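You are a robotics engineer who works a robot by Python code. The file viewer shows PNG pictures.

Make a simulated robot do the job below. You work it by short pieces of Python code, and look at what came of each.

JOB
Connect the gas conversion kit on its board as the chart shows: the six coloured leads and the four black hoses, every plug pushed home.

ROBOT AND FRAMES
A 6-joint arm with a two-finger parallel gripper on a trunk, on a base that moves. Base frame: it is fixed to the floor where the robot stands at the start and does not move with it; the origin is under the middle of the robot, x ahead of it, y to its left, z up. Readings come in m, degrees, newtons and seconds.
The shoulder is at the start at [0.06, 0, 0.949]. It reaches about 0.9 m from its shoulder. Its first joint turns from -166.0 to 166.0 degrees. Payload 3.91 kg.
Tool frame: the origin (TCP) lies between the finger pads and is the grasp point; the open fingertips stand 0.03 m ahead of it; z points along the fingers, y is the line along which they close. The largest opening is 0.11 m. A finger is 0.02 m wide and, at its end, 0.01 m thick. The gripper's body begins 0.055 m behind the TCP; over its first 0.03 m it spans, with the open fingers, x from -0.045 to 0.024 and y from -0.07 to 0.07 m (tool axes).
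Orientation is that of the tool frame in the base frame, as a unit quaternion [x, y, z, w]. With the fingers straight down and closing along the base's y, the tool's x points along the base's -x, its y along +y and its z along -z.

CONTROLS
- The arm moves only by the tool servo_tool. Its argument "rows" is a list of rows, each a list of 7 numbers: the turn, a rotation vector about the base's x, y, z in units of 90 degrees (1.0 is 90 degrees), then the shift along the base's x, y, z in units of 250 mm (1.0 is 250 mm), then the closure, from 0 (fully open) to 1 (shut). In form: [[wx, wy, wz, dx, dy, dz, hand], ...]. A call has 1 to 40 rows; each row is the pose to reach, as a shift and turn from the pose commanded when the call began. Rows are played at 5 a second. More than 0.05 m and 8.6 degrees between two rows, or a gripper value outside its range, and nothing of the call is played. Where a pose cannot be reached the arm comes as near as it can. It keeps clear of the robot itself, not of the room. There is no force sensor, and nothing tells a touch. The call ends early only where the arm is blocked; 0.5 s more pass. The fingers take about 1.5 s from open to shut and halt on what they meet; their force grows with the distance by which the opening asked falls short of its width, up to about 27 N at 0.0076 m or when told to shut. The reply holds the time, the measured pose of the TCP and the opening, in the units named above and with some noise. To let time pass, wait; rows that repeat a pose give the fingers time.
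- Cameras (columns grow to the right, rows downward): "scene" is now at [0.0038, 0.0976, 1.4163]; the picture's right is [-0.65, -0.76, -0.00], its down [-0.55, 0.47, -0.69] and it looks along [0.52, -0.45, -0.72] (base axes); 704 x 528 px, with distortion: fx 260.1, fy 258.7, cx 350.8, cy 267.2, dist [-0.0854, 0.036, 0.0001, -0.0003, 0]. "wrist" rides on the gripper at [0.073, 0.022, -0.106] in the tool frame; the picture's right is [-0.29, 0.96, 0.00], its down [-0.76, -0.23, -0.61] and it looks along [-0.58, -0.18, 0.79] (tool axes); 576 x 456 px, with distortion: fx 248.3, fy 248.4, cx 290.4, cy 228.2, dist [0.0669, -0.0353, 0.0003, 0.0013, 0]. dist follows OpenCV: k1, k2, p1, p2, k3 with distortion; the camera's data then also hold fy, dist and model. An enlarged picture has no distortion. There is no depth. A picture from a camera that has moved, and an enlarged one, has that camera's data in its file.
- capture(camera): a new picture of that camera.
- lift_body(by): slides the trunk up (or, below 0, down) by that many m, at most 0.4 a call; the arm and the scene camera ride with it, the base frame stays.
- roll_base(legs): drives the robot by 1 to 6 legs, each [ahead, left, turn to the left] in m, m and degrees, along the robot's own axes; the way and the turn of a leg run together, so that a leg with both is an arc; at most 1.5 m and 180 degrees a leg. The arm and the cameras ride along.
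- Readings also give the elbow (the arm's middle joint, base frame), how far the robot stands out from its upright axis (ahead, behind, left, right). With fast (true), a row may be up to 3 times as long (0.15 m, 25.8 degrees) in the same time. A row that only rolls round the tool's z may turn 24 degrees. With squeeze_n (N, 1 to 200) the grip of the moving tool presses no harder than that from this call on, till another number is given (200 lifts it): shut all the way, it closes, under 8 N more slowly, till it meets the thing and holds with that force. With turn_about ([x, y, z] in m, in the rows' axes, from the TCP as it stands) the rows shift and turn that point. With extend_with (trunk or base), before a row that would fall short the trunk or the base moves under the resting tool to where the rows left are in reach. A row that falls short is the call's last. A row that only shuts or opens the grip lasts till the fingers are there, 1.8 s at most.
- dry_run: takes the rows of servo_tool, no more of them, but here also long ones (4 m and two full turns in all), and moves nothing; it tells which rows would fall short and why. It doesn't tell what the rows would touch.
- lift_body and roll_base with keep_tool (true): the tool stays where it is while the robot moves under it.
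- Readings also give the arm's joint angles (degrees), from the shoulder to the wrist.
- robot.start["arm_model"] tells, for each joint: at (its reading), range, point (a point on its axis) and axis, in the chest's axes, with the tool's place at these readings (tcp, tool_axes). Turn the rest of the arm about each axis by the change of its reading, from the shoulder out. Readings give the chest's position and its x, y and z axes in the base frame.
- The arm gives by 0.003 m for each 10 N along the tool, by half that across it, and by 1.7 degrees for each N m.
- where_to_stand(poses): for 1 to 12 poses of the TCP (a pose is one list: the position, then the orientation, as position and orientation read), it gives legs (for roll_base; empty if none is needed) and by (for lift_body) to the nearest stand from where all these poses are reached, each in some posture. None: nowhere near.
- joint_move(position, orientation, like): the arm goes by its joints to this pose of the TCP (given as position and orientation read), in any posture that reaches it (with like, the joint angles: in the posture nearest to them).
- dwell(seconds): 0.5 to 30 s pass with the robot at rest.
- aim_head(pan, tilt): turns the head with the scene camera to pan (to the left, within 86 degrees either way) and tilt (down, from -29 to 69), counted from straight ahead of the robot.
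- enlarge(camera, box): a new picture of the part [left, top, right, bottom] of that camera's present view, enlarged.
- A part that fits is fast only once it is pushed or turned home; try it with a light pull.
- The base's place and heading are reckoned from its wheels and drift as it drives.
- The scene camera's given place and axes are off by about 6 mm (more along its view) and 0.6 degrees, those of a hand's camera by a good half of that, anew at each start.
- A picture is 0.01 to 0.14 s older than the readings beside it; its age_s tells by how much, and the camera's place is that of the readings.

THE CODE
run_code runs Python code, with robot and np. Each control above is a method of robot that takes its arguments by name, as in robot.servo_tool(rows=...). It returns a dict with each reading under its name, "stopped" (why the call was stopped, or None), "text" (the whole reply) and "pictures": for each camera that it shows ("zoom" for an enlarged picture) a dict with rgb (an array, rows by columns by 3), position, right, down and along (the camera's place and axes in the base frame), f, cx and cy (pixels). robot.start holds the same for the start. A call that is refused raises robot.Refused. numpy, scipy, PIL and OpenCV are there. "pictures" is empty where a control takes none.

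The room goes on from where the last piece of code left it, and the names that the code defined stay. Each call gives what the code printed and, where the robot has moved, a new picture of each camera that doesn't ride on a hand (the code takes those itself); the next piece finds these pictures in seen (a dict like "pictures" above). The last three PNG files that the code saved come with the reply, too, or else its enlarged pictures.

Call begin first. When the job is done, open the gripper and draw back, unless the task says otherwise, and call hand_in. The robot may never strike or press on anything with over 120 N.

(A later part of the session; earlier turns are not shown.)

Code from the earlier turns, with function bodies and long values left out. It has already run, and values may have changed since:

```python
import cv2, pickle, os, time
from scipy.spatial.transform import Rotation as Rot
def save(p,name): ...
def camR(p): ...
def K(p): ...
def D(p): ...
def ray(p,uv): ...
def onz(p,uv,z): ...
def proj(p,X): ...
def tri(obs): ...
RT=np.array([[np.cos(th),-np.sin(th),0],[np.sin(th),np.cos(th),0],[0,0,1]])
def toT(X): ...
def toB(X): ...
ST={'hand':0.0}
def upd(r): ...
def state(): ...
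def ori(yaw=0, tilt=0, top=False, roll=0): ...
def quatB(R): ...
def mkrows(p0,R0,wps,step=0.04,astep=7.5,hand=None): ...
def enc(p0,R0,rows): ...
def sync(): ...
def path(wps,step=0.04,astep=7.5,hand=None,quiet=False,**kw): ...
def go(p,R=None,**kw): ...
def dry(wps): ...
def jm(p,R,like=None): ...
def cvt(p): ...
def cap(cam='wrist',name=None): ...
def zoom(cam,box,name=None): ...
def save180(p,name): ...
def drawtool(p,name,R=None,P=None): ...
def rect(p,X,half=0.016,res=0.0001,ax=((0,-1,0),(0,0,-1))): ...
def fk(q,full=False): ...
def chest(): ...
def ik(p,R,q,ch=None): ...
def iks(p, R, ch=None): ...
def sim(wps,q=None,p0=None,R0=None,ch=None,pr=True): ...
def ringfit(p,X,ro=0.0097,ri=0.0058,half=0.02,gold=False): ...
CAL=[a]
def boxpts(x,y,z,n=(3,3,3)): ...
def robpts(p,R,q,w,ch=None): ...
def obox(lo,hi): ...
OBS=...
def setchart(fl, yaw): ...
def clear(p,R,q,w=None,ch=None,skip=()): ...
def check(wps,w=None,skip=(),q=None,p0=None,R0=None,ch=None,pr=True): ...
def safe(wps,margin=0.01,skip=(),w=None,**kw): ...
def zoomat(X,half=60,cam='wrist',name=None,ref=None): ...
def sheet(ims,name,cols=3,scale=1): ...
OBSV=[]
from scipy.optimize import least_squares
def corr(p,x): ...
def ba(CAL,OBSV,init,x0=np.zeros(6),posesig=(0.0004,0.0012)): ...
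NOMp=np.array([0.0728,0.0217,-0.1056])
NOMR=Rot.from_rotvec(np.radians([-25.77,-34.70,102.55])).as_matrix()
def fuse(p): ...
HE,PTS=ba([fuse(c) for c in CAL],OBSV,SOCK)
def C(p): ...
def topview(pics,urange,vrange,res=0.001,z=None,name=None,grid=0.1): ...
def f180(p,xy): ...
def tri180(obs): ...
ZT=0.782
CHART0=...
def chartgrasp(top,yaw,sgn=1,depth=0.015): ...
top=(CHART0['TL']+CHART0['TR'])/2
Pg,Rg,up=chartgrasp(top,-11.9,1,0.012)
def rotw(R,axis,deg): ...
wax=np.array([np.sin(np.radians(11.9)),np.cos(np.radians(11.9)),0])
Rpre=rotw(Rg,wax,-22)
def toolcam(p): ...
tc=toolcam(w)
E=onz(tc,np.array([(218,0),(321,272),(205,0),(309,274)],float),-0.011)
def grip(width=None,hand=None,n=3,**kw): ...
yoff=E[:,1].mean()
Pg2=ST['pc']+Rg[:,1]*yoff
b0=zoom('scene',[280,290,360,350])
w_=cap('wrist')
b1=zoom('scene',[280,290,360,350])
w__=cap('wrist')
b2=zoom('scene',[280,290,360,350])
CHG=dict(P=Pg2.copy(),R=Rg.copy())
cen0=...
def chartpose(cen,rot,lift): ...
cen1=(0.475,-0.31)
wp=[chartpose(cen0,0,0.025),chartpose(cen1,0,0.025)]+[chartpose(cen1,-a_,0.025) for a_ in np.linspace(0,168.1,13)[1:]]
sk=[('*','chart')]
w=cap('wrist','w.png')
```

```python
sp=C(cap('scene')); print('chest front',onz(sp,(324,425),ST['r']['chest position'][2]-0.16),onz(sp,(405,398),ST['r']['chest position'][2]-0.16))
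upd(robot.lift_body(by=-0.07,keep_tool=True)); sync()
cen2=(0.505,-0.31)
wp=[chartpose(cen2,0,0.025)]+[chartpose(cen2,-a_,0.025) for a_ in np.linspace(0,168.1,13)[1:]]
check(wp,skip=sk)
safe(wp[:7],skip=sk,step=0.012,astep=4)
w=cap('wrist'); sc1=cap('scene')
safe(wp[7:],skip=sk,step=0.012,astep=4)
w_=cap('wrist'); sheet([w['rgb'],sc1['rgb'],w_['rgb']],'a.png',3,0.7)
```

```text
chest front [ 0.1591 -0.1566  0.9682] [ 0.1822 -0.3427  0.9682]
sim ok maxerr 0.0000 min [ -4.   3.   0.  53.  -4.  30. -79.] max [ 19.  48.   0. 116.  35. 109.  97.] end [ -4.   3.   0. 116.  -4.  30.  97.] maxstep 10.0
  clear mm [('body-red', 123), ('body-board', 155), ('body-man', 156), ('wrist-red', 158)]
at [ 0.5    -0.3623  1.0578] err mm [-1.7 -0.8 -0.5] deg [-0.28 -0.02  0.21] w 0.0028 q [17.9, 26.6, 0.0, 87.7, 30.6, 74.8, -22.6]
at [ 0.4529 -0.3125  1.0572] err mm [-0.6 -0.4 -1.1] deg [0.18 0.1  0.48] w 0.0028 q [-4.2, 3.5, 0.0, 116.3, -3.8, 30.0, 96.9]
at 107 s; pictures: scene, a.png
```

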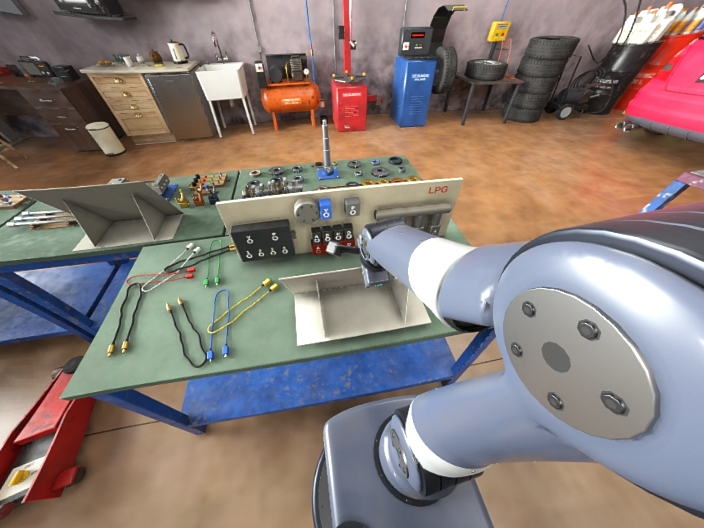

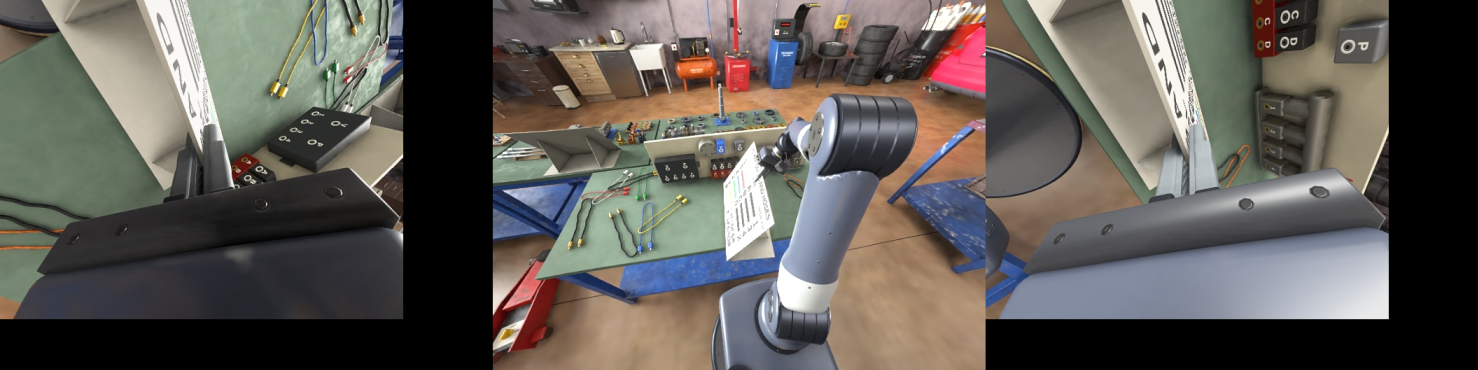

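```python
tc=C(w_); print('table edge',onz(tc,np.array([(75,140),(190,290)],float),ZT))
cen1=(0.46,-0.31)
safe([chartpose(cen1,-168.1,0.025),chartpose(cen1,-168.1,0.005)],skip=sk,step=0.01)
safe([chartpose(cen1,-168.1,0.0005)],skip=sk,step=0.002)
grip(0.05,n=5); state()
w=cap('wrist','w.png')
setchart((cen1[0]+0.095,cen1[1]-0.209),180)
P1,R1=ST['pc'].copy(),ST['Rc'].copy(); CHPARK=(P1,R1)
safe([(P1-R1[:,2]*0.075,R1)],step=0.02)
```

```text
table edge [[ 0.3396 -0.2619  0.782 ]
 [ 0.3303 -0.5209  0.782 ]]
at [ 0.4088 -0.3118  1.0377] err mm [ 0.4  0.3 -0.6] deg [-0.07  0.12 -0.18] w 0.0028 q [-5.3, -1.1, 0.0, 124.9, -6.4, 26.3, 100.6]
at [ 0.4069 -0.3106  1.0351] err mm [-1.6  1.4  1.3] deg [-0.29  0.23 -0.07] w 0.0028 q [-5.5, -0.8, 0.0, 125.0, -7.1, 26.0, 101.4]
at [ 0.3687 -0.312   1.0969] err mm [-2.   0.1 -1.7] deg [-0.46 -0.06 -0.21] w 0.0497 q [-6.6, -15.2, 0.0, 123.1, -5.7, 42.1, 100.1]
at 114 s; pictures: scene, w.png
```

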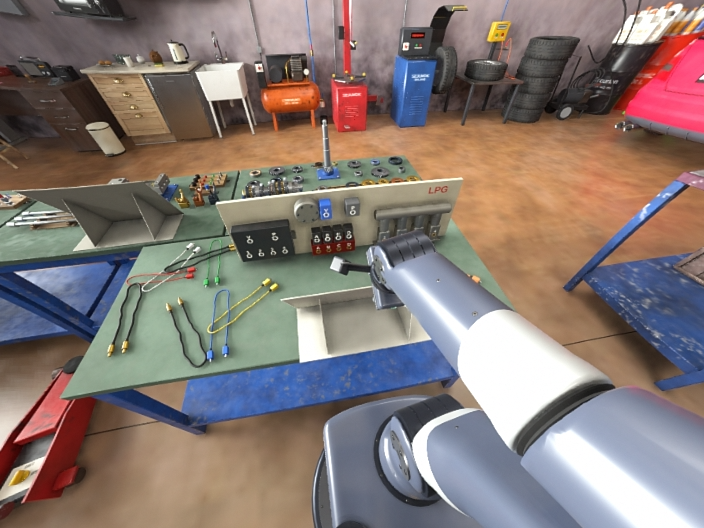

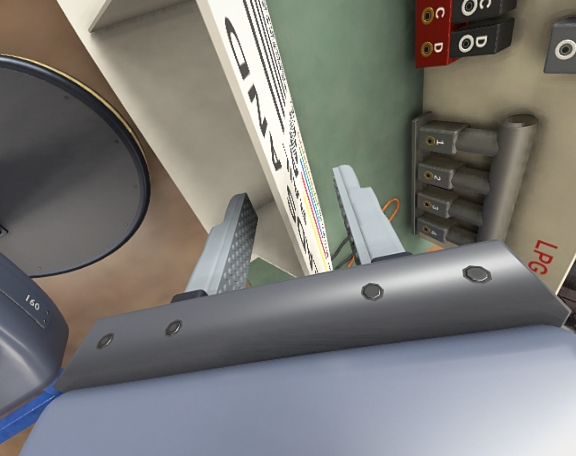

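```python
OFF=np.zeros(3)
def vT(X): return np.array(X)@RT
def vB(X): return np.array(X)@RT.T
def toT(X): return np.array(X)@RT+OFF
def toB(X): return (np.array(X)-OFF)@RT.T
def enc(p0,R0,rows):
    return [list(vB(Rot.from_matrix(Ri@R0.T).as_rotvec())/(np.pi/2))+list(vB(pi-p0)/0.25)+[float(h)] for pi,Ri,h in rows]
def cvt(p):
    q=dict(p); q['position']=toT(p['position'])
    for k in ('right','down','along'): q[k]=vT(p[k])
    q['tp']=ST['p'].copy(); q['tR']=ST['R'].copy(); q['w']=ST['w']
    return q
safe([((0.45,-0.31,1.15),R1),((0.6,-0.28,1.12),ori(0,20))],hand=0.0,w=0.11)
SV=[]
poses=[((0.68,-0.25,0.99),ori(0,40)),((0.69,-0.16,0.97),ori(20,35)),((0.69,-0.22,0.93),ori(0,30)),((0.69,-0.33,0.98),ori(25,40)),((0.69,-0.38,0.97),ori(-20,35)),((0.70,-0.50,0.92),ori(0,30)),((0.69,-0.58,0.95),ori(20,35)),((0.68,-0.3,1.08),ori(0,40))]
check(poses)
for P,R in poses:
    safe([(P,R)]); state(); SV.append(zoom('wrist',[120,0,450,260]))
sheet([c['rgb'][::-1,::-1] for c in SV],'a.png',3,0.8)
```

```text
at [ 0.5976 -0.2788  1.119 ] err mm [-2.4  1.2 -1. ] deg [ 0.07 -0.14  0.02] w 0.1101 q [-6.6, 24.8, 0.0, 76.0, -2.6, 59.1, 7.8]
sim ok maxerr 0.0000 min [-15.  25.   0.  59. -25.  18. -72.] max [30. 56.  0. 84. 45. 59. 39.] end [-4. 32.  0. 79. -5. 29.  7.] maxstep 15.0
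  clear mm [('fing-man', 26), ('fing-red', 34), ('fing-rail', 37), ('body-man', 54)]
at [ 0.6793 -0.2497  0.9885] err mm [-0.7  0.3 -1.5] deg [-0.28  0.24 -0.08] w 0.1101 q [-10.1, 40.3, 0.0, 83.7, -22.8, 18.0, 29.6]
at [ 0.6895 -0.1589  0.9678] err mm [-0.5  1.1 -2.2] deg [-0.11  0.05 -0.02] w 0.1101 q [-14.9, 46.4, 0.0, 74.5, 6.9, 24.3, -10.5]
at [ 0.6899 -0.2191  0.9289] err mm [-0.1  0.9 -1.1] deg [-0.09 -0.18 -0.05] w 0.1101 q [-12.6, 49.6, 0.0, 74.7, -14.5, 26.9, 24.0]
at [ 0.6892 -0.3312  0.9794] err mm [-0.8 -1.2 -0.6] deg [-0.04 -0.2   0.2 ] w 0.1101 q [6.4, 43.3, 0.0, 80.2, 45.4, 28.1, -66.9]
at [ 0.6887 -0.3793  0.9675] err mm [-1.3  0.7 -2.5] deg [-0.22  0.09 -0.08] w 0.1101 q [0.8, 44.1, 0.0, 78.9, -26.3, 25.9, 40.0]
at [ 0.7    -0.5001  0.9209] err mm [ 0.  -0.1  0.9] deg [ 0.1   0.19 -0.12] w 0.1101 q [18.2, 53.5, 0.0, 68.8, 18.2, 30.3, -31.6]
at [ 0.6884 -0.5808  0.9491] err mm [-1.6 -0.8 -0.9] deg [ 0.05 -0.16  0.13] w 0.1101 q [30.3, 55.9, 0.0, 59.9, 37.5, 46.5, -72.3]
at [ 0.6798 -0.2963  1.0785] err mm [-0.2  3.7 -1.5] deg [-0.06  0.02  0.1 ] w 0.1101 q [-4.2, 31.8, 0.0, 79.7, -5.8, 28.7, 8.3]
at 134 s; pictures: scene, a.png
```

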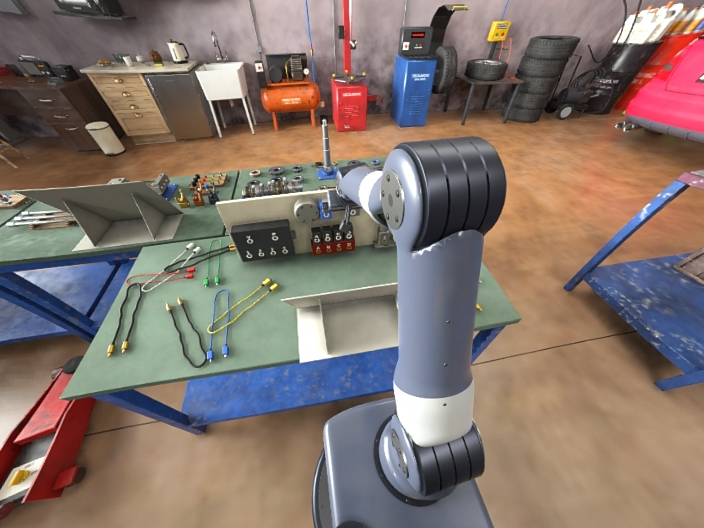

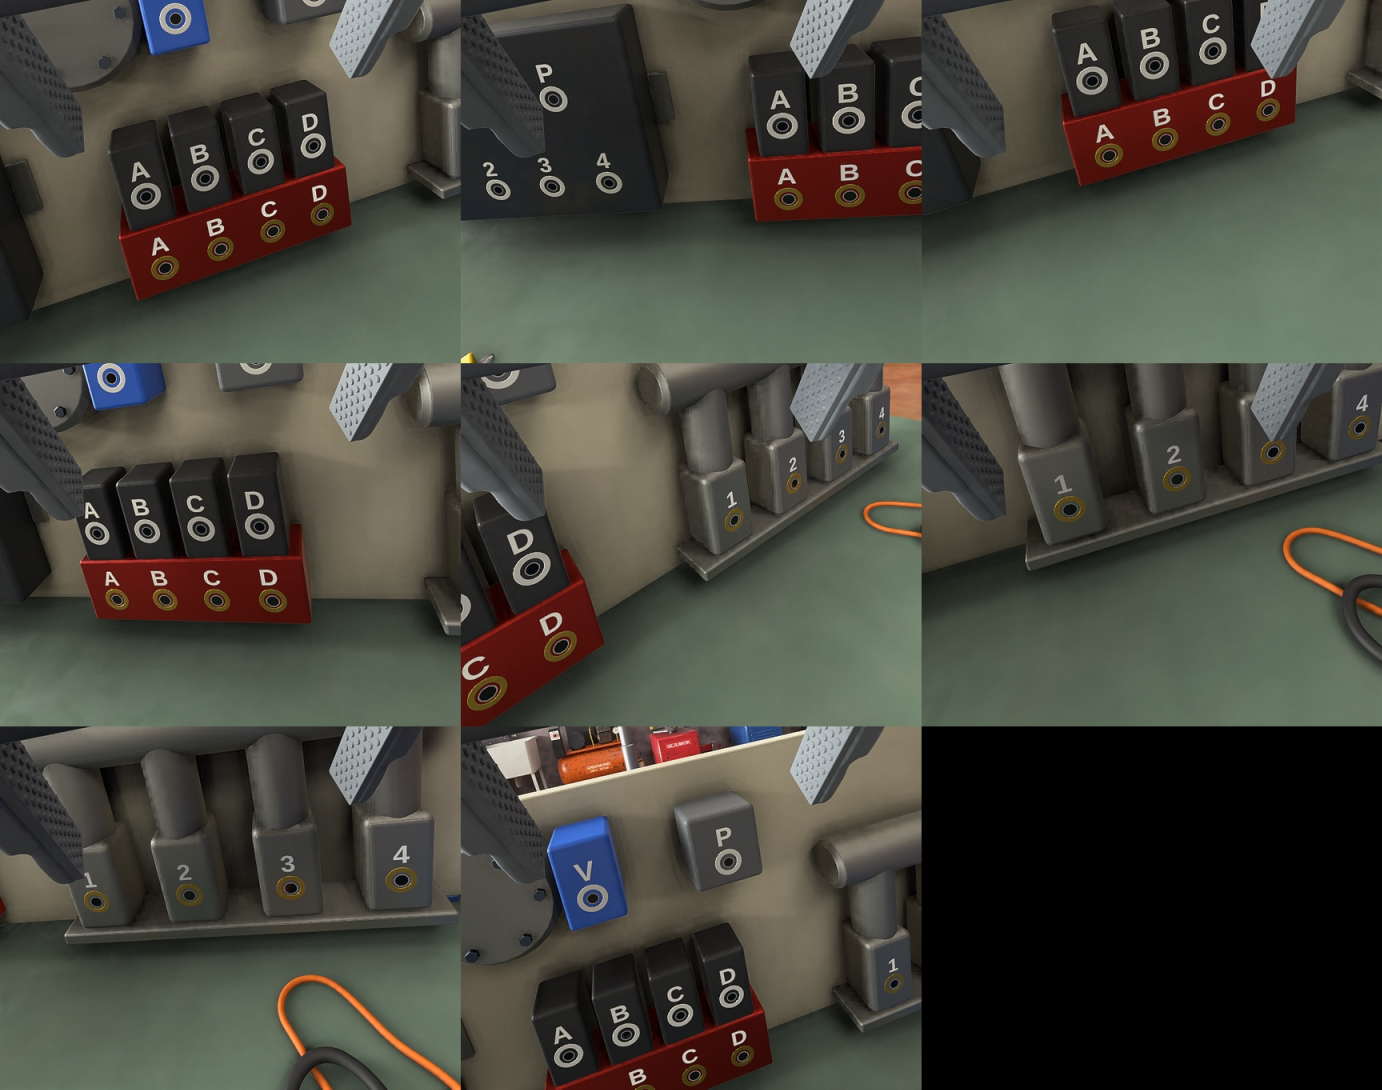

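```python
def sh2(i,xy,cols=3,scale=0.8,pics=None):
    pics=pics or SV; H,W=pics[i]['rgb'].shape[:2]
    x=(xy[0]+.5)/scale-.5-(i%cols)*W; y=(xy[1]+.5)/scale-.5-(i//cols)*H
    return pics[i],(x,y)
seed={'iA':[(0,(146,196)),(1,(782,126)),(3,(96,532))],'iB':[(0,(205,178)),(1,(848,120)),(3,(146,531))],'iC':[(0,(260,161)),(2,(1212,51)),(3,(200,529))],'iD':[(0,(313,146)),(3,(259,526)),(4,(531,569))],
'hA':[(0,(164,268)),(1,(789,198)),(3,(117,599))],'hB':[(0,(220,249)),(1,(849,195)),(3,(165,599))],'hC':[(0,(272,231)),(4,(487,693)),(3,(217,600))],'hD':[(0,(322,214)),(3,(272,600)),(4,(559,646))],
'm1':[(4,(734,520)),(5,(1069,509)),(6,(96,901))],'m2':[(4,(794,483)),(5,(1177,479)),(6,(190,895))],'m3':[(4,(842,453)),(5,(1273,452)),(6,(291,888))],'m4':[(4,(882,430)),(5,(1360,427)),(6,(401,880))],
'rV':[(0,(175,18)),(3,(111,378)),(7,(592,898))]}
S2={}
for k,o in seed.items():
    X,e=tri180([sh2(i,xy) for i,xy in o]); S2[k]=X; print(k,X,e)
p,xy=sh2(7,(728,861)); p=C(p); d=ray(p,f180(p,xy)); S2['sP']=p['position']+d*(S2['rV'][0]-p['position'][0])/d[0]; print(S2['sP'])
for k in ('c2','c3','c4','cP'): S2[k]=PTS[k]
OB2=[]
for i,c in enumerate(SV):
    cc=C(c)
    for k,X in S2.items():
        uv=proj(cc,X)
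        if not(12<uv[0]<564 and 12<uv[1]<442) or (X-cc['position'])@cc['along']<0.05: continue
        Y,sc,im=ringfit(cc,X,gold=k[0] in 'hm',half=0.018)
        if sc>0.75: OB2.append((i,k,proj(cc,Y)))
        print(i,k,np.round((Y-X)[1:]*1000,1),round(sc,2),end=' | ')
    print()
```

```text
iA [ 0.7731 -0.2022  0.8803] [array([0.3, 0.2]), array([-0.2,  0.5]), array([-0. , -0.7])]
iB [ 0.7734 -0.242   0.88  ] [array([ 0.1, -0.2]), array([-0.2, -0.4]), array([-0.1,  0.6])]
iC [ 0.774  -0.2819  0.8792] [array([-0.5, -1.3]), array([0.5, 1. ]), array([-0.1,  0.3])]
iD [ 0.7736 -0.3217  0.8791] [array([ 0.1, -1. ]), array([ 1.1, -1.1]), array([-1.2,  3.2])]
hA [ 0.7741 -0.2023  0.8216] [array([-1.3,  0.5]), array([ 0.9, -0.8]), array([0.3, 0.6])]
hB [ 0.7747 -0.2421  0.8211] [array([-0.2,  0.3]), array([ 0.1, -0.5]), array([0.1, 0.2])]
hC [ 0.7744 -0.2818  0.8203] [array([-0.2, -1.5]), array([-1.2,  3.9]), array([ 1.1, -0.5])]
hD [ 0.7731 -0.3216  0.8219] [array([ 0.1, -1. ]), array([ 1.3, -0.7]), array([-1.4,  3.2])]
m1 [ 0.7735 -0.4616  0.8345] [array([1. , 2.4]), array([ 0.1, -1.1]), array([ 0.2, -1.9])]
m2 [ 0.7737 -0.5324  0.8341] [array([0.8, 1.8]), array([ 0.1, -0.9]), array([-0. , -1.6])]
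m3 [ 0.7732 -0.6024  0.8346] [array([0.5, 1.2]), array([ 0.1, -0.5]), array([-0.1, -1.4])]
m4 [ 0.7722 -0.6718  0.8351] [array([0.9, 2.2]), array([ 0.3, -1.5]), array([-0.4, -2.4])]
rV [ 0.7742 -0.2445  0.9895] [array([ 0.3, -0.8]), array([0.8, 0.1]), array([-1. ,  0.9])]
[ 0.7742 -0.3367  0.9876]
0 iA [0.1 0. ] 0.93 | 0 iB [0.1 0.2] 0.94 | 0 iC [-0.1  0.7] 0.94 | 0 iD [-0.1  1.1] 0.94 | 0 hA [0.2 0.2] 0.86 | 0 hB [0.  0.2] 0.87 | 0 hC [-0.3  1.3] 0.86 | 0 hD [-0.1  1. ] 0.87 | 0 rV [-0.2  0.2] 0.92 | 
1 iA [0.2 0. ] 0.93 | 1 iB [0.  0.2] 0.93 | 1 hA [0.2 0.2] 0.87 | 1 hB [-0.3  0.1] 0.86 | 1 c2 [ 0.1 -1.3] 0.93 | 1 c3 [-0.3 -1.3] 0.93 | 1 c4 [-0.7 -1.3] 0.93 | 1 cP [-0.3 -0.8] 0.92 | 
2 iA [ 0.  -1.2] 0.93 | 2 iB [-0.2 -1.1] 0.93 | 2 iC [-0.7 -0.6] 0.93 | 2 iD [ 2.  -2.2] 0.34 | 2 hA [ 0.1 -1.3] 0.84 | 2 hB [-0.5 -1.3] 0.84 | 2 hC [-1.  -0.3] 0.85 | 2 hD [-0.6 -0.7] 0.85 | 
3 iA [-0.5 -0.4] 0.95 | 3 iB [-0.4 -0.3] 0.94 | 3 iC [-0.4  0.1] 0.94 | 3 iD [-0.7  0.6] 0.94 | 3 hA [ 0.3 -0.3] 0.84 | 3 hB [ 0.4 -0.4] 0.84 | 3 hC [-0.3  0.6] 0.84 | 3 hD [-1.   0.2] 0.85 | 3 rV [-0.3  0.1] 0.92 | 
4 iD [ 0.4 -1. ] 0.92 | 4 hC [ 0.8 -1.3] 0.85 | 4 hD [ 0.3 -1.6] 0.87 | 4 m1 [-0.3 -1.6] 0.9 | 4 m2 [-0.2 -1.4] 0.88 | 4 m3 [ 0.1 -1.5] 0.87 | 4 m4 [ 1. -1.] 0.86 | 
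5 m1 [-0.4  0.7] 0.92 | 5 m2 [0.2 0.9] 0.92 | 5 m3 [0.5 0.6] 0.85 | 5 m4 [0.8 1.1] 0.9 | 
6 m1 [-0.4  1.1] 0.91 | 6 m2 [0.4 1.4] 0.91 | 6 m3 [0.4 1.4] 0.92 | 6 m4 [0.3 1.9] 0.92 | 
7 iA [ 0.7 -0.2] 0.94 | 7 iB [ 0.6 -0.3] 0.94 | 7 iC [ 0.4 -0.1] 0.94 | 7 iD [0.1 0.4] 0.94 | 7 hC [0.3 0.3] 0.85 | 7 hD [0.2 0.5] 0.86 | 7 m1 [0.  0.4] 0.89 | 7 rV [ 0.4 -0.3] 0.92 | 7 sP [ 0.1 -0.3] 0.91 |
at 134 s; pictures: none, as the robot has not moved
```

```python
n0=len(CAL)
ALLP=[fuse(c) for c in CAL+SV]
ALLO=[(i,k+'_0',uv) for i,k,uv in OBSV]+[(i+n0,k,uv) for i,k,uv in OB2]
init={k+'_0':v for k,v in PTS.items()}; init.update(S2)
HE,P2=ba(ALLP,ALLO,init,HE)
for k,v in P2.items(): print(k,v)
```

```text
code18:26: RuntimeWarning: invalid value encountered in sqrt
  print('he mm',s.x[:3]*1000,'deg',np.degrees(s.x[3:6]),'sd',np.sqrt(np.diag(cov))[:3]*1000,np.degrees(np.sqrt(np.diag(cov))[3:6]))
he mm [-0.8865 -1.7939  5.5982] deg [-0.1953 -0.1855 -0.2335] sd [0.6116 0.6587 0.5619] [0.0876 0.1052 0.0728]
px rms 0.06418352793041533
pose res mm/deg
 [[ 0.29 -0.5  -0.04 -0.03 -0.02 -0.02]
 [-0.06  0.22 -0.17  0.   -0.   -0.  ]
 [-0.05  0.14 -0.33  0.02  0.01  0.03]
 [ 0.09  0.16 -0.07  0.03  0.   -0.  ]
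 [ 0.02  0.06  0.47 -0.02 -0.02  0.  ]
 [-0.16 -0.07  0.05 -0.04  0.    0.  ]
 [-0.14 -0.    0.09  0.03  0.02 -0.02]
 [-0.48  0.05 -0.24  0.04  0.05 -0.01]
 [-0.17  0.03 -0.32  0.01  0.03 -0.  ]
 [ 0.33  0.24  0.42  0.01 -0.04  0.01]
 [ 0.09  0.23 -0.13 -0.02 -0.01  0.01]
 [ 0.49 -0.32  0.9  -0.06 -0.07  0.01]
 [-0.09  0.15 -0.08 -0.01  0.01  0.02]
 [-0.22 -0.07 -0.37  0.01  0.03 -0.02]
 [ 0.05 -0.32 -0.17 -0.02  0.02 -0.01]]
c1_0 [0.7754 0.056  0.8452]
c2 [-1.6176 -2.2587  2.8006]
c2_0 [0.7753 0.0121 0.8453]
c3 [-0.0494 -0.6338  1.5179]
c3_0 [ 0.7753 -0.0319  0.8454]
c4 [-2.4129 -1.7016  3.4506]
c4_0 [ 0.7753 -0.0758  0.8455]
cP [-0.127  -0.6144  1.3369]
cP_0 [ 0.7753 -0.0538  0.9152]
cV_0 [0.7754 0.0341 0.9151]
hA [ 0.7742 -0.2015  0.8216]
hB [ 0.7741 -0.2415  0.8216]
hC [ 0.7743 -0.2815  0.8215]
hD [ 0.7743 -0.3216  0.8216]
iA [ 0.7741 -0.2014  0.8795]
iB [ 0.7741 -0.2414  0.8796]
iC [ 0.7742 -0.2815  0.8796]
iD [ 0.7741 -0.3215  0.8797]
m1 [ 0.7738 -0.4614  0.8352]
m2 [ 0.7739 -0.5315  0.8352]
m3 [ 0.7739 -0.6014  0.8352]
m4 [ 0.7739 -0.6715  0.8354]
rV [ 0.774  -0.2442  0.9896]
sP [ 2.0743 -0.6965  0.2497]
at 134 s; pictures: none, as the robot has not moved
```

```python
US=0.774
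SK={k:np.array([US,P2[k][1],P2[k][2]]) for k in ('hA','hB','hC','hD','iA','iB','iC','iD','m1','m2','m3','m4','rV')}
def shift(p,d):
    q=dict(p); q['position']=p['position']+d; return q
def detect(cc,names=None,half=0.018,thr=0.78):
    out=[]; H,W=cc['rgb'].shape[:2]
    for k,X in SK.items():
        if names is not None and k not in names: continue
        if (X-cc['position'])@cc['along']<0.05: continue
        uv=proj(cc,X)
        if not(8<uv[0]<W-8 and 8<uv[1]<H-8): continue
        Y,sc,im=ringfit(cc,X,gold=k[0] in 'hm',half=half)
        if sc>thr: out.append((k,proj(cc,Y),sc,Y))
    return out
def locate(p,names=None,half=0.018,rotsig=0.001,yawsig=None,pr=True,tsig=0.01):
    # camera pose in the board frame from the rings; gives corrected picture, shift and turn
    cc=C(p); det=detect(cc,names,half)
    if not det: return None
    def mk(x):
        q=dict(cc); q['position']=cc['position']+x[:3]; Rr=Rot.from_rotvec(x[3:]).as_matrix()
        for k in('right','down','along'): q[k]=Rr@cc[k]
        return q
    sig=np.array([rotsig,rotsig,yawsig or rotsig])
    def res(x):
        q=mk(x); return np.r_[np.concatenate([(proj(q,SK[k])-uv)/0.4 for k,uv,sc,Y in det]),x[3:]/sig,x[:3]/tsig]
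    s=least_squares(res,np.zeros(6),x_scale=0.001)
    if pr: print('locate',[d[0] for d in det],'shift mm',np.round(s.x[:3]*1000,1),'deg',np.round(np.degrees(s.x[3:]),2),'rms px %.2f'%(0.4*np.sqrt(np.mean(s.fun[:2*len(det)]**2))))
    return mk(s.x),s.x
def onu(p,uv,u=US):
    d=ray(p,uv); return p['position']+d*(u-p['position'][0])/d[0]
q1,_=locate(SV[1]); q7,_=locate(SV[7])
for i,k,uv in OB2:
    if i==1 and k[0]=='c': print(k,onu(q1,uv),P2[k+'_0'])
    if i==7 and k=='sP': SK['sP']=onu(q7,uv); print(SK['sP'])
dv=np.mean([onu(q1,uv)-P2[k+'_0'] for i,k,uv in OB2 if i==1 and k[0]=='c'],0); print(dv)
for k in ('c1','c2','c3','c4','cV','cP'): SK[k]=np.array([US,*(P2[k+'_0']+dv)[1:]])
def relocate(p,half=0.03):
    global RT,OFF
    o=locate(p,half=half,yawsig=0.02)
    q,x=o; c=C(p)['position']; Rz=Rot.from_rotvec([0,0,x[5]]).as_matrix(); d=np.array([x[0],x[1],0])
    # X' = Rz (X-c)+c+d
    OFF=Rz@(OFF-c)+c+d; RT=RT@Rz.T
    ST['pc']=Rz@(ST['pc']-c)+c+d; ST['Rc']=Rz@ST['Rc']; upd(ST['r'])
    return x
def basepos():
    x,y,h=ST['r']['robot x, y, heading']; X=toT([x,y,0]); return np.array([X[0],X[1],np.degrees(np.arctan2(*vT([np.cos(np.radians(h)),np.sin(np.radians(h)),0])[[1,0]]))])
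def drive(u,v,keep=False):
    b=basepos(); d=Rot.from_euler('z',-b[2],degrees=True).apply([u-b[0],v-b[1],0])
    kw={'keep_tool':True} if keep else {}
    r=upd(robot.roll_base(legs=[[d[0],d[1],-b[2] if abs(b[2])>1 else 0]],**kw)); sync()
    print('base',basepos(),r['stopped'],'tool',ST['p'])
    if r['stopped']: raise RuntimeError('base stopped')
def trunk(z,keep=True):
    by=z-ST['r']['chest position'][2]
    if abs(by)<0.01: return
    r=upd(robot.lift_body(by=float(by),keep_tool=keep)); sync(); print('chest z',ST['r']['chest position'][2],r['stopped'],ST['p'])
safe([((0.66,-0.3,1.08),ori(0,35))])
drive(0.02,-0.52)
safe([((0.68,-0.52,0.96),ori(0,35))]); state()
p=zoom('wrist',[120,0,450,260]); relocate(p)
safe([((0.55,-0.66,1.0),ori(-60,10)),((0.46,-0.68,0.90),ori(-150,15))]); state()
w=cap('wrist'); save180(w,'w.png')
```

```text
locate ['hA', 'hB', 'iA', 'iB'] shift mm [-0.3  0.  -0.4] deg [-0.01  0.    0.  ] rms px 0.09
locate ['hC', 'hD', 'iA', 'iB', 'iC', 'iD', 'm1', 'rV'] shift mm [-0.1 -0.4 -0.1] deg [-0.01  0.02  0.01] rms px 0.17
c2 [0.774  0.0109 0.8443] [0.7753 0.0121 0.8453]
c3 [ 0.774  -0.0331  0.8443] [ 0.7753 -0.0319  0.8454]
c4 [ 0.774  -0.0772  0.8443] [ 0.7753 -0.0758  0.8455]
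cP [ 0.774  -0.0548  0.9143] [ 0.7753 -0.0538  0.9152]
[ 0.774  -0.3364  0.9877]
[-0.0013 -0.0012 -0.0011]
at [ 0.6603 -0.2975  1.0786] err mm [ 0.3  2.5 -1.4] deg [-0.06  0.11  0.31] w 0.1101 q [-4.1, 30.3, 0.0, 79.9, -4.3, 35.0, 6.9]
base [ 0.0176 -0.5151  0.25  ] None tool [ 0.6577 -0.4859  1.0798]
at [ 0.6792 -0.5204  0.9613] err mm [-0.8 -0.4  1.3] deg [-0.1   0.07  0.04] w 0.1101 q [0.1, 43.1, 0.0, 82.3, -0.1, 19.7, 0.0]
locate ['m1', 'm2', 'm3', 'm4'] shift mm [ 0.3  0.2 -0.3] deg [-0.    0.   -0.06] rms px 0.07
at [ 0.4585 -0.6785  0.9003] err mm [-1.5  1.5  0.3] deg [-0.19 -0.1  -0.27] w 0.1101 q [17.4, 42.3, 0.0, 91.1, -13.1, 57.4, 140.9]
at 145 s; pictures: scene, w.png
```

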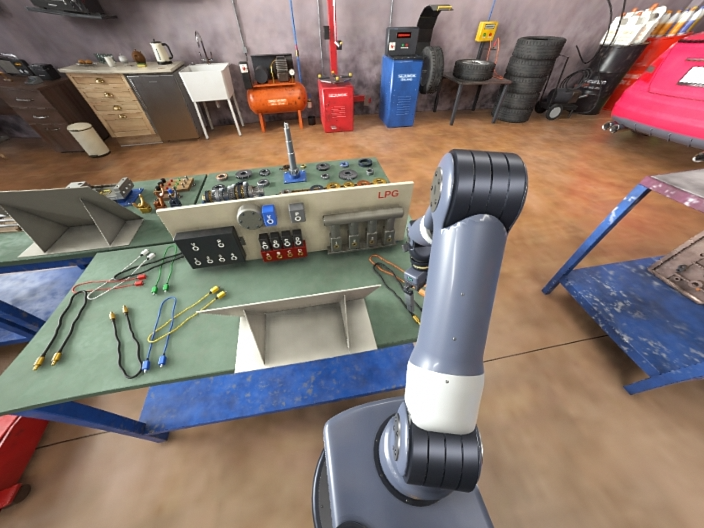

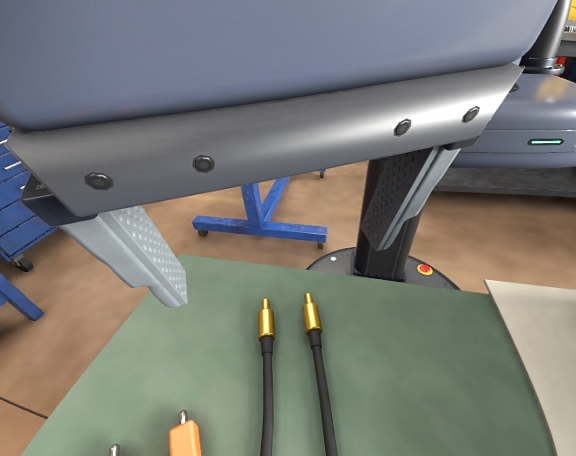

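```python
PV=[zoomat((0.43,-0.69,0.79),50)]
for P,R in [((0.42,-0.70,0.87),ori(-70,0)),((0.44,-0.68,0.86),ori(-70,35)),((0.41,-0.70,0.87),ori(-150,0))]:
    safe([(P,R)]); state(); PV.append(zoomat((0.43,-0.69,0.79),70))
sheet([c['rgb'][::-1,::-1] for c in PV],'a.png',2,1)
```

```text
at [ 0.4203 -0.6996  0.8696] err mm [ 0.3  0.4 -0.4] deg [-0.05 -0.1  -0.02] w 0.1101 q [27.9, 39.5, 0.0, 103.7, -0.1, 36.7, 42.0]
sim ok maxerr 0.0000 min [  9.  38.   0. 104. -83.  23.  42.] max [ 28.  43.   0. 115.  -0.  37. 138.] end [  9.  43.   0. 115. -83.  30. 138.] maxstep 14.0
  clear mm [('fore-chart', -2), ('wrist-chart', 6), ('cam-chart', 18), ('fing-table', 48)]
Traceback (most recent call last):
  File "code34", line 4, in <module>
    safe([(P,R)]); state(); PV.append(zoomat((0.43,-0.69,0.79),70))
    ~~~~^^^^^^^^^
  File "code16", line 52, in safe
    check(wps,w,skip); raise RuntimeError('unsafe path')
                       ^^^^^^^^^^^^^^^^^^^^^^^^^^^^^^^^^
RuntimeError: unsafe path
at 149 s; pictures: scene, 207_zoom.png, 211_zoom.png
```

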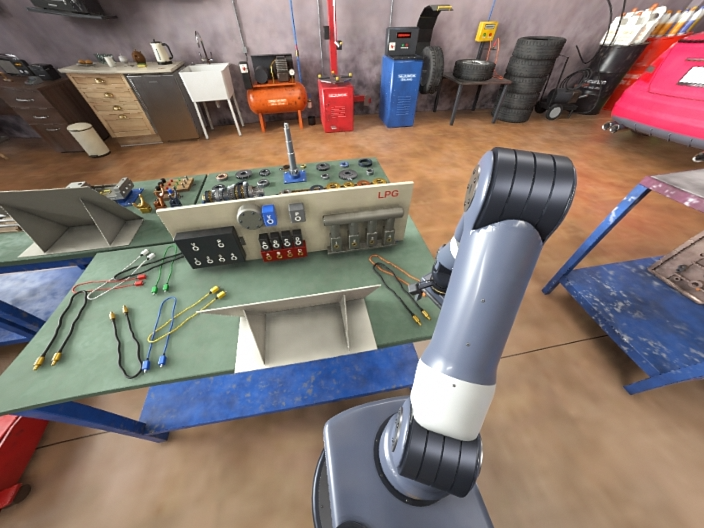

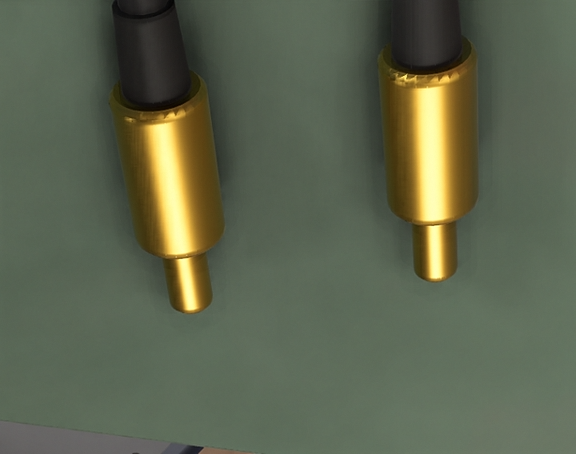

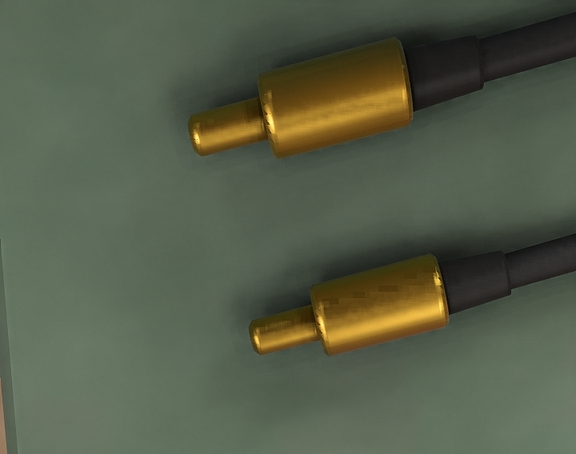

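```python
for P,R in [((0.44,-0.72,0.87),ori(-20,0)),((0.41,-0.70,0.87),ori(-150,0))]:
    safe([(P,R)]); state(); PV.append(zoomat((0.43,-0.69,0.79),70))
def colmask(rgb,kind):
    f=cv2.GaussianBlur(rgb.astype(np.float32),(0,0),1.0); r,g,b=f[...,0],f[...,1],f[...,2]; s=f.sum(2)+30
    if kind=='hose': m=((r-b)/s>0.14)&(r>g*0.98)
    elif kind=='yellow': m=((r-b)/s>0.16)&(r>g*0.95)
    elif kind=='orange': m=((r-b)/s>0.16)&(r>g*1.1)
    elif kind=='red': m=((r-g)/s>0.14)
    elif kind=='blue': m=((b-r)/s>0.14)
    elif kind=='green': m=((g-r)/s>0.16)&((g-b)/s>0.1)
    elif kind=='white': m=(f.min(2)>140)&((f.max(2)-f.min(2))<30)
    m=cv2.morphologyEx(m.astype(np.uint8),cv2.MORPH_CLOSE,np.ones((5,5),np.uint8))
    cs,_=cv2.findContours(m,cv2.RETR_EXTERNAL,cv2.CHAIN_APPROX_NONE)
    return [c[:,0].astype(float) for c in cs if len(c)>40]
ang=np.linspace(0,2*np.pi,32,endpoint=False)
def rev(prof): return np.concatenate([np.c_[np.full(32,x),r*np.cos(ang),r*np.sin(ang)] for x,r in prof])
def hoseparts(d):
    Lb,rb,Lp,rp,c1,c2=d   # origin: centre of the body's front face, x toward the tip
    return [rev([(-Lb,rb-c1),(-Lb+0.3*c1,rb-0.3*c1),(-Lb+c1,rb),(-c1,rb),(-0.3*c1,rb-0.3*c1),(0,rb-c1)]),rev([(0,rp),(Lp-c2,rp),(Lp-0.3*c2,rp-0.3*c2),(Lp,rp-c2)])]
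def pj(p,X):
    c=(X-p['position'])@np.stack([p['right'],p['down'],p['along']],1)
    return np.c_[p['f']*c[:,0]/c[:,2]+p['cx'],p['f']*c[:,1]/c[:,2]+p['cy']]
from scipy.spatial import ConvexHull
def sdf(p,parts,o,R,pts):
    out=[]
    for P_ in parts:
        h=ConvexHull(pj(p,P_@R.T+o)); out.append((pts@h.equations[:,:2].T+h.equations[:,2]).max(1))
    return np.min(out,0)+0.5
def overlay(p,parts,o,R,pts=None,im=None):
    im=p['rgb'].copy() if im is None else im
    for P_ in parts:
        uv=pj(p,P_@R.T+o); h=ConvexHull(uv); cv2.polylines(im,[np.round(uv[h.vertices]*16).astype(np.int32)],True,(255,0,255),1,cv2.LINE_AA,4)
    if pts is not None:
        for u,v in pts[::2]: im[int(v),int(u)]=(0,255,255)
    return im
def Ryp(yaw,pitch=0,roll=0): return Rot.from_euler('ZYX',[yaw,-pitch,roll]).as_matrix()
sheet([c['rgb'] for c in PV],'a.png',2,1)
pc=[C(p) for p in PV]
for nm,o in {'tipL':[(0,(191,305)),(1,(190,136))],'tipR':[(0,(435,272)),(1,(250,337))],'frontL':[(0,(180,235)),(1,(265,115))],'frontR':[(0,(433,200)),(1,(318,321))]}.items():
    print(nm,tri([(pc[i],uv) for i,uv in o]))
```

```text
at [ 0.4393 -0.7188  0.8685] err mm [-0.7  1.2 -1.5] deg [ 0.11  0.   -0.17] w 0.1101 q [29.1, 42.2, 0.0, 98.1, 0.0, 39.8, -9.0]
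at [ 0.4103 -0.6998  0.8702] err mm [0.3 0.2 0.2] deg [-0.    0.   -0.26] w 0.1101 q [28.6, 38.9, 0.0, 105.2, 0.0, 36.1, 121.7]
tipL (array([ 0.4105, -0.6766,  0.7886]), [array([2.8, 1.4]), array([ 0.7, -3. ])])
tipR (array([ 0.4232, -0.7134,  0.7879]), [array([1.9, 1.3]), array([ 0.5, -1.9])])
frontL (array([ 0.4229, -0.6727,  0.7885]), [array([1.9, 0.9]), array([ 0.5, -2. ])])
frontR (array([ 0.4358, -0.7092,  0.7884]), [array([2.1, 1.3]), array([ 0.5, -2. ])])
at 156 s; pictures: scene, a.png
```

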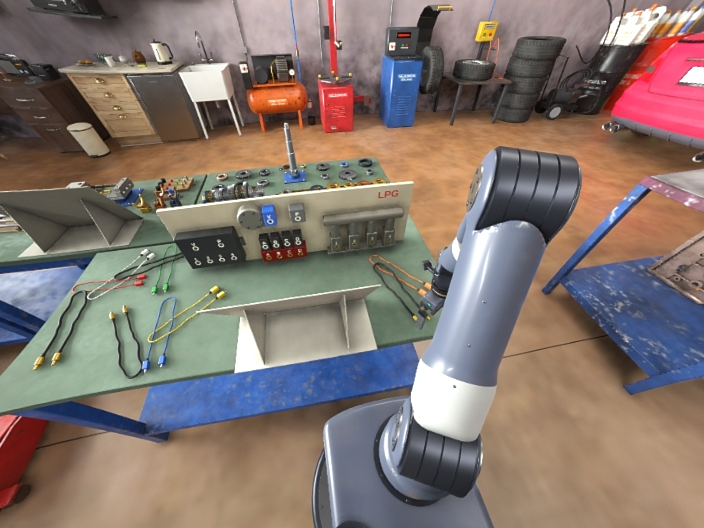

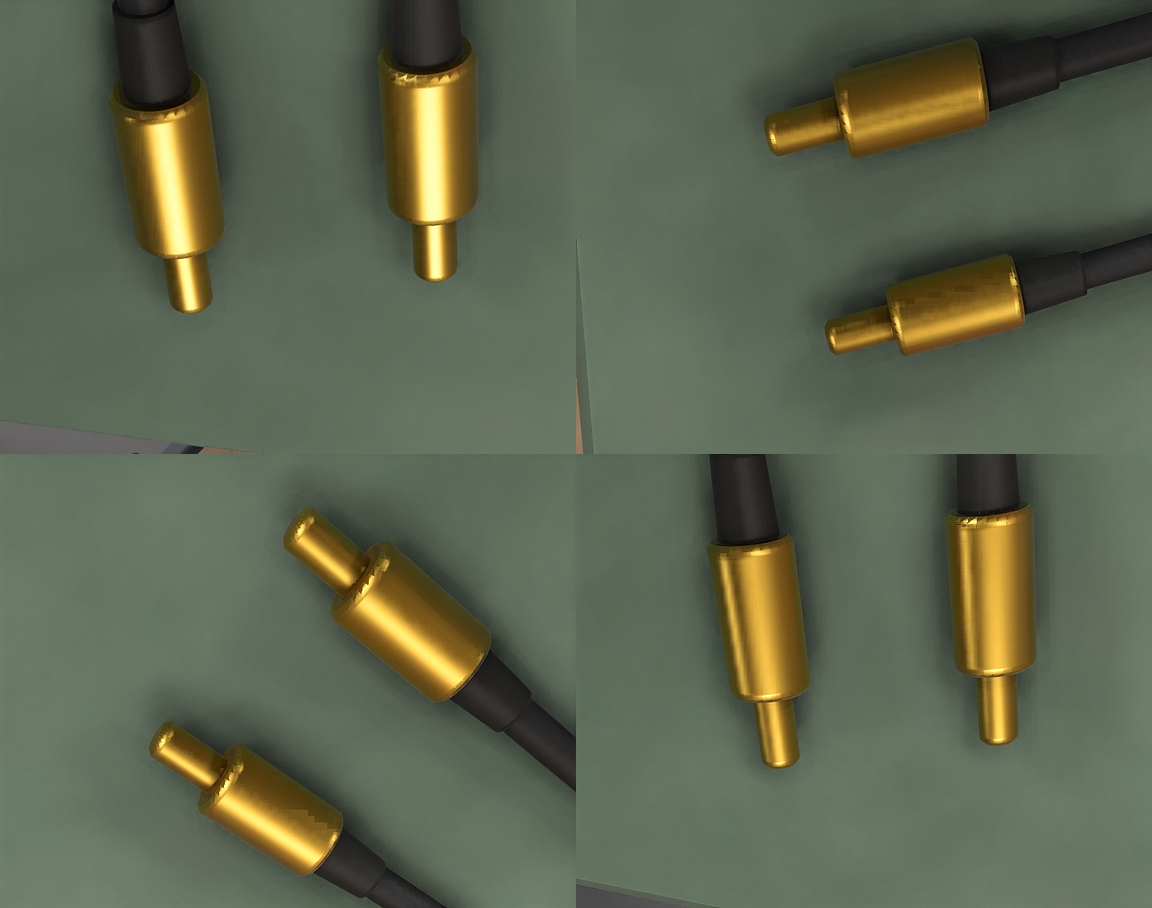

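```python
def nearpts(p,kind,parts,o,R,band=25):
    cs=colmask(p['rgb'],kind)
    if not cs: return np.zeros((0,2))
    pts=np.concatenate(cs); H,W=p['rgb'].shape[:2]
    pts=pts[(pts[:,0]>2)&(pts[:,0]<W-3)&(pts[:,1]>2)&(pts[:,1]<H-3)]
    return pts[np.abs(sdf(p,parts,o,R,pts))<band]
d0=np.array([0.028,0.007,0.014,0.0035,0.0012,0.0015])
O=[np.array([0.4229,-0.6727,0.7885]),np.array([0.4358,-0.7092,0.7884])]; Y0=np.radians(-162)
PTSS=[[nearpts(p,'hose',hoseparts(d0),o,Ryp(Y0))[::2] for o in O] for p in pc]
def res(x):
    parts=hoseparts(x[:6]); out=[]
    for i,p in enumerate(pc):
        q=shift(p,x[16+3*i:19+3*i])
        for j in range(2):
            y=x[6+5*j:11+5*j]; out.append(sdf(q,parts,y[:3],Ryp(y[3],y[4]),PTSS[i][j]))
    return np.r_[np.concatenate(out),x[16:]/0.0005*1.0]
x=np.r_[d0,O[0],Y0,0,O[1],Y0,0,np.zeros(12)]
s=least_squares(res,x,x_scale=0.001,loss='soft_l1',f_scale=1.0); s=least_squares(res,s.x,x_scale=0.001,loss='cauchy',f_scale=1.0)
x=s.x; print('dims mm',x[:6]*1000); print(x[6:9],np.degrees(x[9:11]),x[11:14],np.degrees(x[14:16])); print(x[16:].reshape(-1,3)*1000, np.median(np.abs(s.fun)))
ims=[]
for i,p in enumerate(pc):
    q=shift(p,x[16+3*i:19+3*i]); im=None
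    for j in range(2):
        y=x[6+5*j:11+5*j]; im=overlay(q,hoseparts(x[:6]),y[:3],Ryp(y[3],y[4]),PTSS[i][j],im)
    ims.append(im)
sheet(ims,'a.png',2,0.8); HD=x[:6].copy(); xfit=x.copy()
```

```text
dims mm [23.9128  6.7092 12.7144  3.3491  1.2713  1.3463]
[ 0.4229 -0.6735  0.7884] [-162.861    -0.2792] [ 0.4356 -0.7098  0.7882] [-160.732    -0.0126]
[[ 0.01   -0.9887  0.0228]
 [ 0.0391 -0.02   -0.0206]
 [-0.0794  1.2294  0.6357]
 [ 0.0286  0.0473 -0.4097]] 0.3300822339911633
at 156 s; pictures: a.png
```

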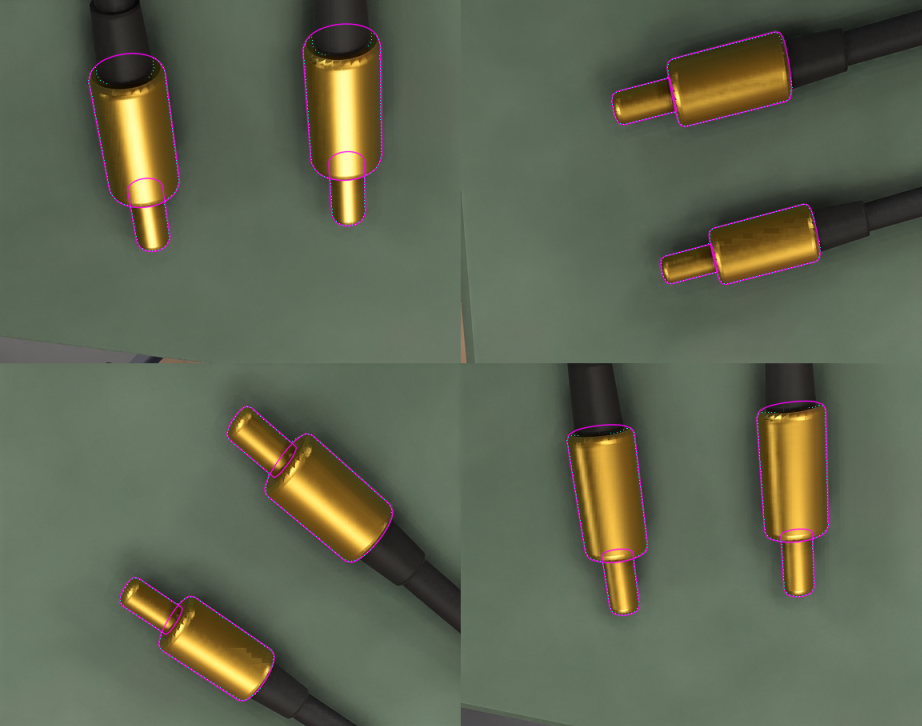

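```python
ZT=0.7816; OBS['table']=obox((0.345,-0.80,0.74),(0.97,0.56,ZT))
TILT=26
def grasp_pose(o,yaw,tilt=None,back=0.012,clr=0.0012):
    tilt=TILT if tilt is None else tilt
    a=np.array([np.cos(np.radians(yaw)),np.sin(np.radians(yaw)),0]); R=ori(yaw,tilt)
    tip=np.array([o[0],o[1],ZT+clr+0.01*abs(np.sin(np.radians(tilt)))])-back*a
    return tip-0.03*R[:,2],R
f1=zoom('wrist',[160,185,240,248]); f2=zoom('wrist',[365,130,445,193])
oL,yawL=xfit[6:9],np.degrees(xfit[9]); oR,yawR=xfit[11:14],np.degrees(xfit[14])
Pg,Rg=grasp_pose(oR,yawR)
ims=[]
for f in (f1,f2):
    tc=toolcam(f); im=f['rgb'].copy()
    for sy in (-1,1):
        P_=np.array([[0.01,sy*0.055,0.0],[0.01,sy*0.055,0.03],[-0.01,sy*0.055,0.03],[-0.01,sy*0.055,0.0]])
        cv2.polylines(im,[np.round(pj(tc,P_)*16).astype(np.int32)],False,(255,0,255),1,cv2.LINE_AA,4)
    ims.append(im)
sheet(ims,'a.png',2)
wp=[(Pg+[0,0,0.06],Rg),(Pg+[0,0,0.025],Rg)]
check(wp+[(Pg,Rg)],w=0.026)
```

```text
sim ok maxerr 0.0000 min [ 18.  39.   0.  81. -17.  36. 122.] max [ 29.  59.   0. 105.   0.  69. 154.] end [ 18.  59.   0.  81. -17.  63. 154.] maxstep 6.0
  clear mm [('fing-table', 1), ('cam-table', 70), ('body-table', 71), ('body-chart', 93)]
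at 156 s; pictures: a.png
```

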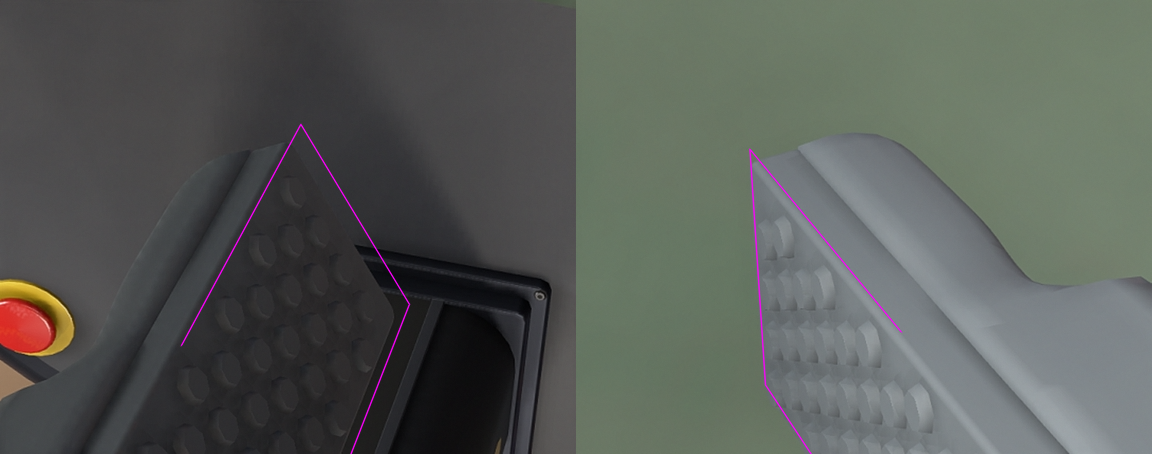

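```python
def parts_of(kind): return hoseparts(HD) if kind=='hose' else leadparts(LD)
def fitplug(p,kind,o,yaw,pitch=0.,free='xyY',band=(40,12,4),prior=None,mask=None):
    # p: picture with the camera in the frame of o. free: any of x,y,z,Y(aw),P(itch),R(oll)
    parts=parts_of(kind); x0=np.r_[o,np.radians(yaw),np.radians(pitch),0.]; idx=['xyzYPR'.index(c) for c in free]; x=x0.copy()
    sig=np.array(prior if prior is not None else [0.02,0.02,0.02,0.5,0.5,0.3])[idx]
    for b in band:
        pts=nearpts(p,kind,parts,x[:3],Ryp(*x[3:]),b)
        if mask is not None: pts=pts[mask(pts)]
        if len(pts)<30: print('few points'); return None
        pts=pts[::max(1,len(pts)//250)]
        def res(y):
            xx=x.copy(); xx[idx]=y; d=sdf(p,parts,xx[:3],Ryp(*xx[3:]),pts); c=max(1.0,b/4)
            rho=np.where(d>0,2*c*c*(np.sqrt(1+(d/c)**2)-1),c*c*np.log1p((d/c)**2))
            return np.r_[np.sign(d)*np.sqrt(rho),(y-x0[idx])/sig]
        s=least_squares(res,x[idx],x_scale=np.array([.001,.001,.001,.03,.03,.03])[idx]); x[idx]=s.x
    d=sdf(p,parts,x[:3],Ryp(*x[3:]),pts)
    return dict(o=x[:3],yaw=np.degrees(x[3]),pitch=np.degrees(x[4]),roll=np.degrees(x[5]),R=Ryp(*x[3:]),n=len(pts),med=np.median(np.abs(d)),im=overlay(p,parts,x[:3],Ryp(*x[3:]),pts))
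def settle(P,R,n=2,tol=0.0007,**kw):
    # reach P,R as read, making up for sag
    for i in range(n):
        state(); e=P-ST['p']; eR=R@ST['R'].T
        if np.linalg.norm(e)<tol and np.degrees(Rot.from_matrix(eR).magnitude())<0.3: break
        go(ST['pc']+e,eR@ST['Rc'],quiet=True,**kw)
    state(); print('settled err',np.round((ST['p']-P)*1000,1),np.round(np.degrees(Rot.from_matrix(ST['R']@R.T).as_rotvec()),2))
Pg,Rg=grasp_pose(oL,yawL)
ST['hand']=1-0.027/0.11
safe([(Pg+[0,0,0.06],Rg),(Pg+[0,0,0.02],Rg)],w=0.027)
state(); w=cap('wrist'); z=zoomat(oL,50,ref=w)
F=fitplug(C(z),'hose',oL,yawL,free='xyzY'); print(F['o'],F['yaw'],F['n'],F['med'])
sheet([w['rgb'],F['im']],'a.png',2)
```

```text
at [ 0.4469 -0.6643  0.832 ] err mm [ 0.   1.8 -2.1] deg [-0.27  0.04  0.06] w 0.0274 q [14.6, 54.9, 0.0, 86.0, -15.4, 62.5, 158.2]
[ 0.4244 -0.6724  0.7891] -162.7150930863464 265 1.055473836009753
at 158 s; pictures: scene, a.png
```

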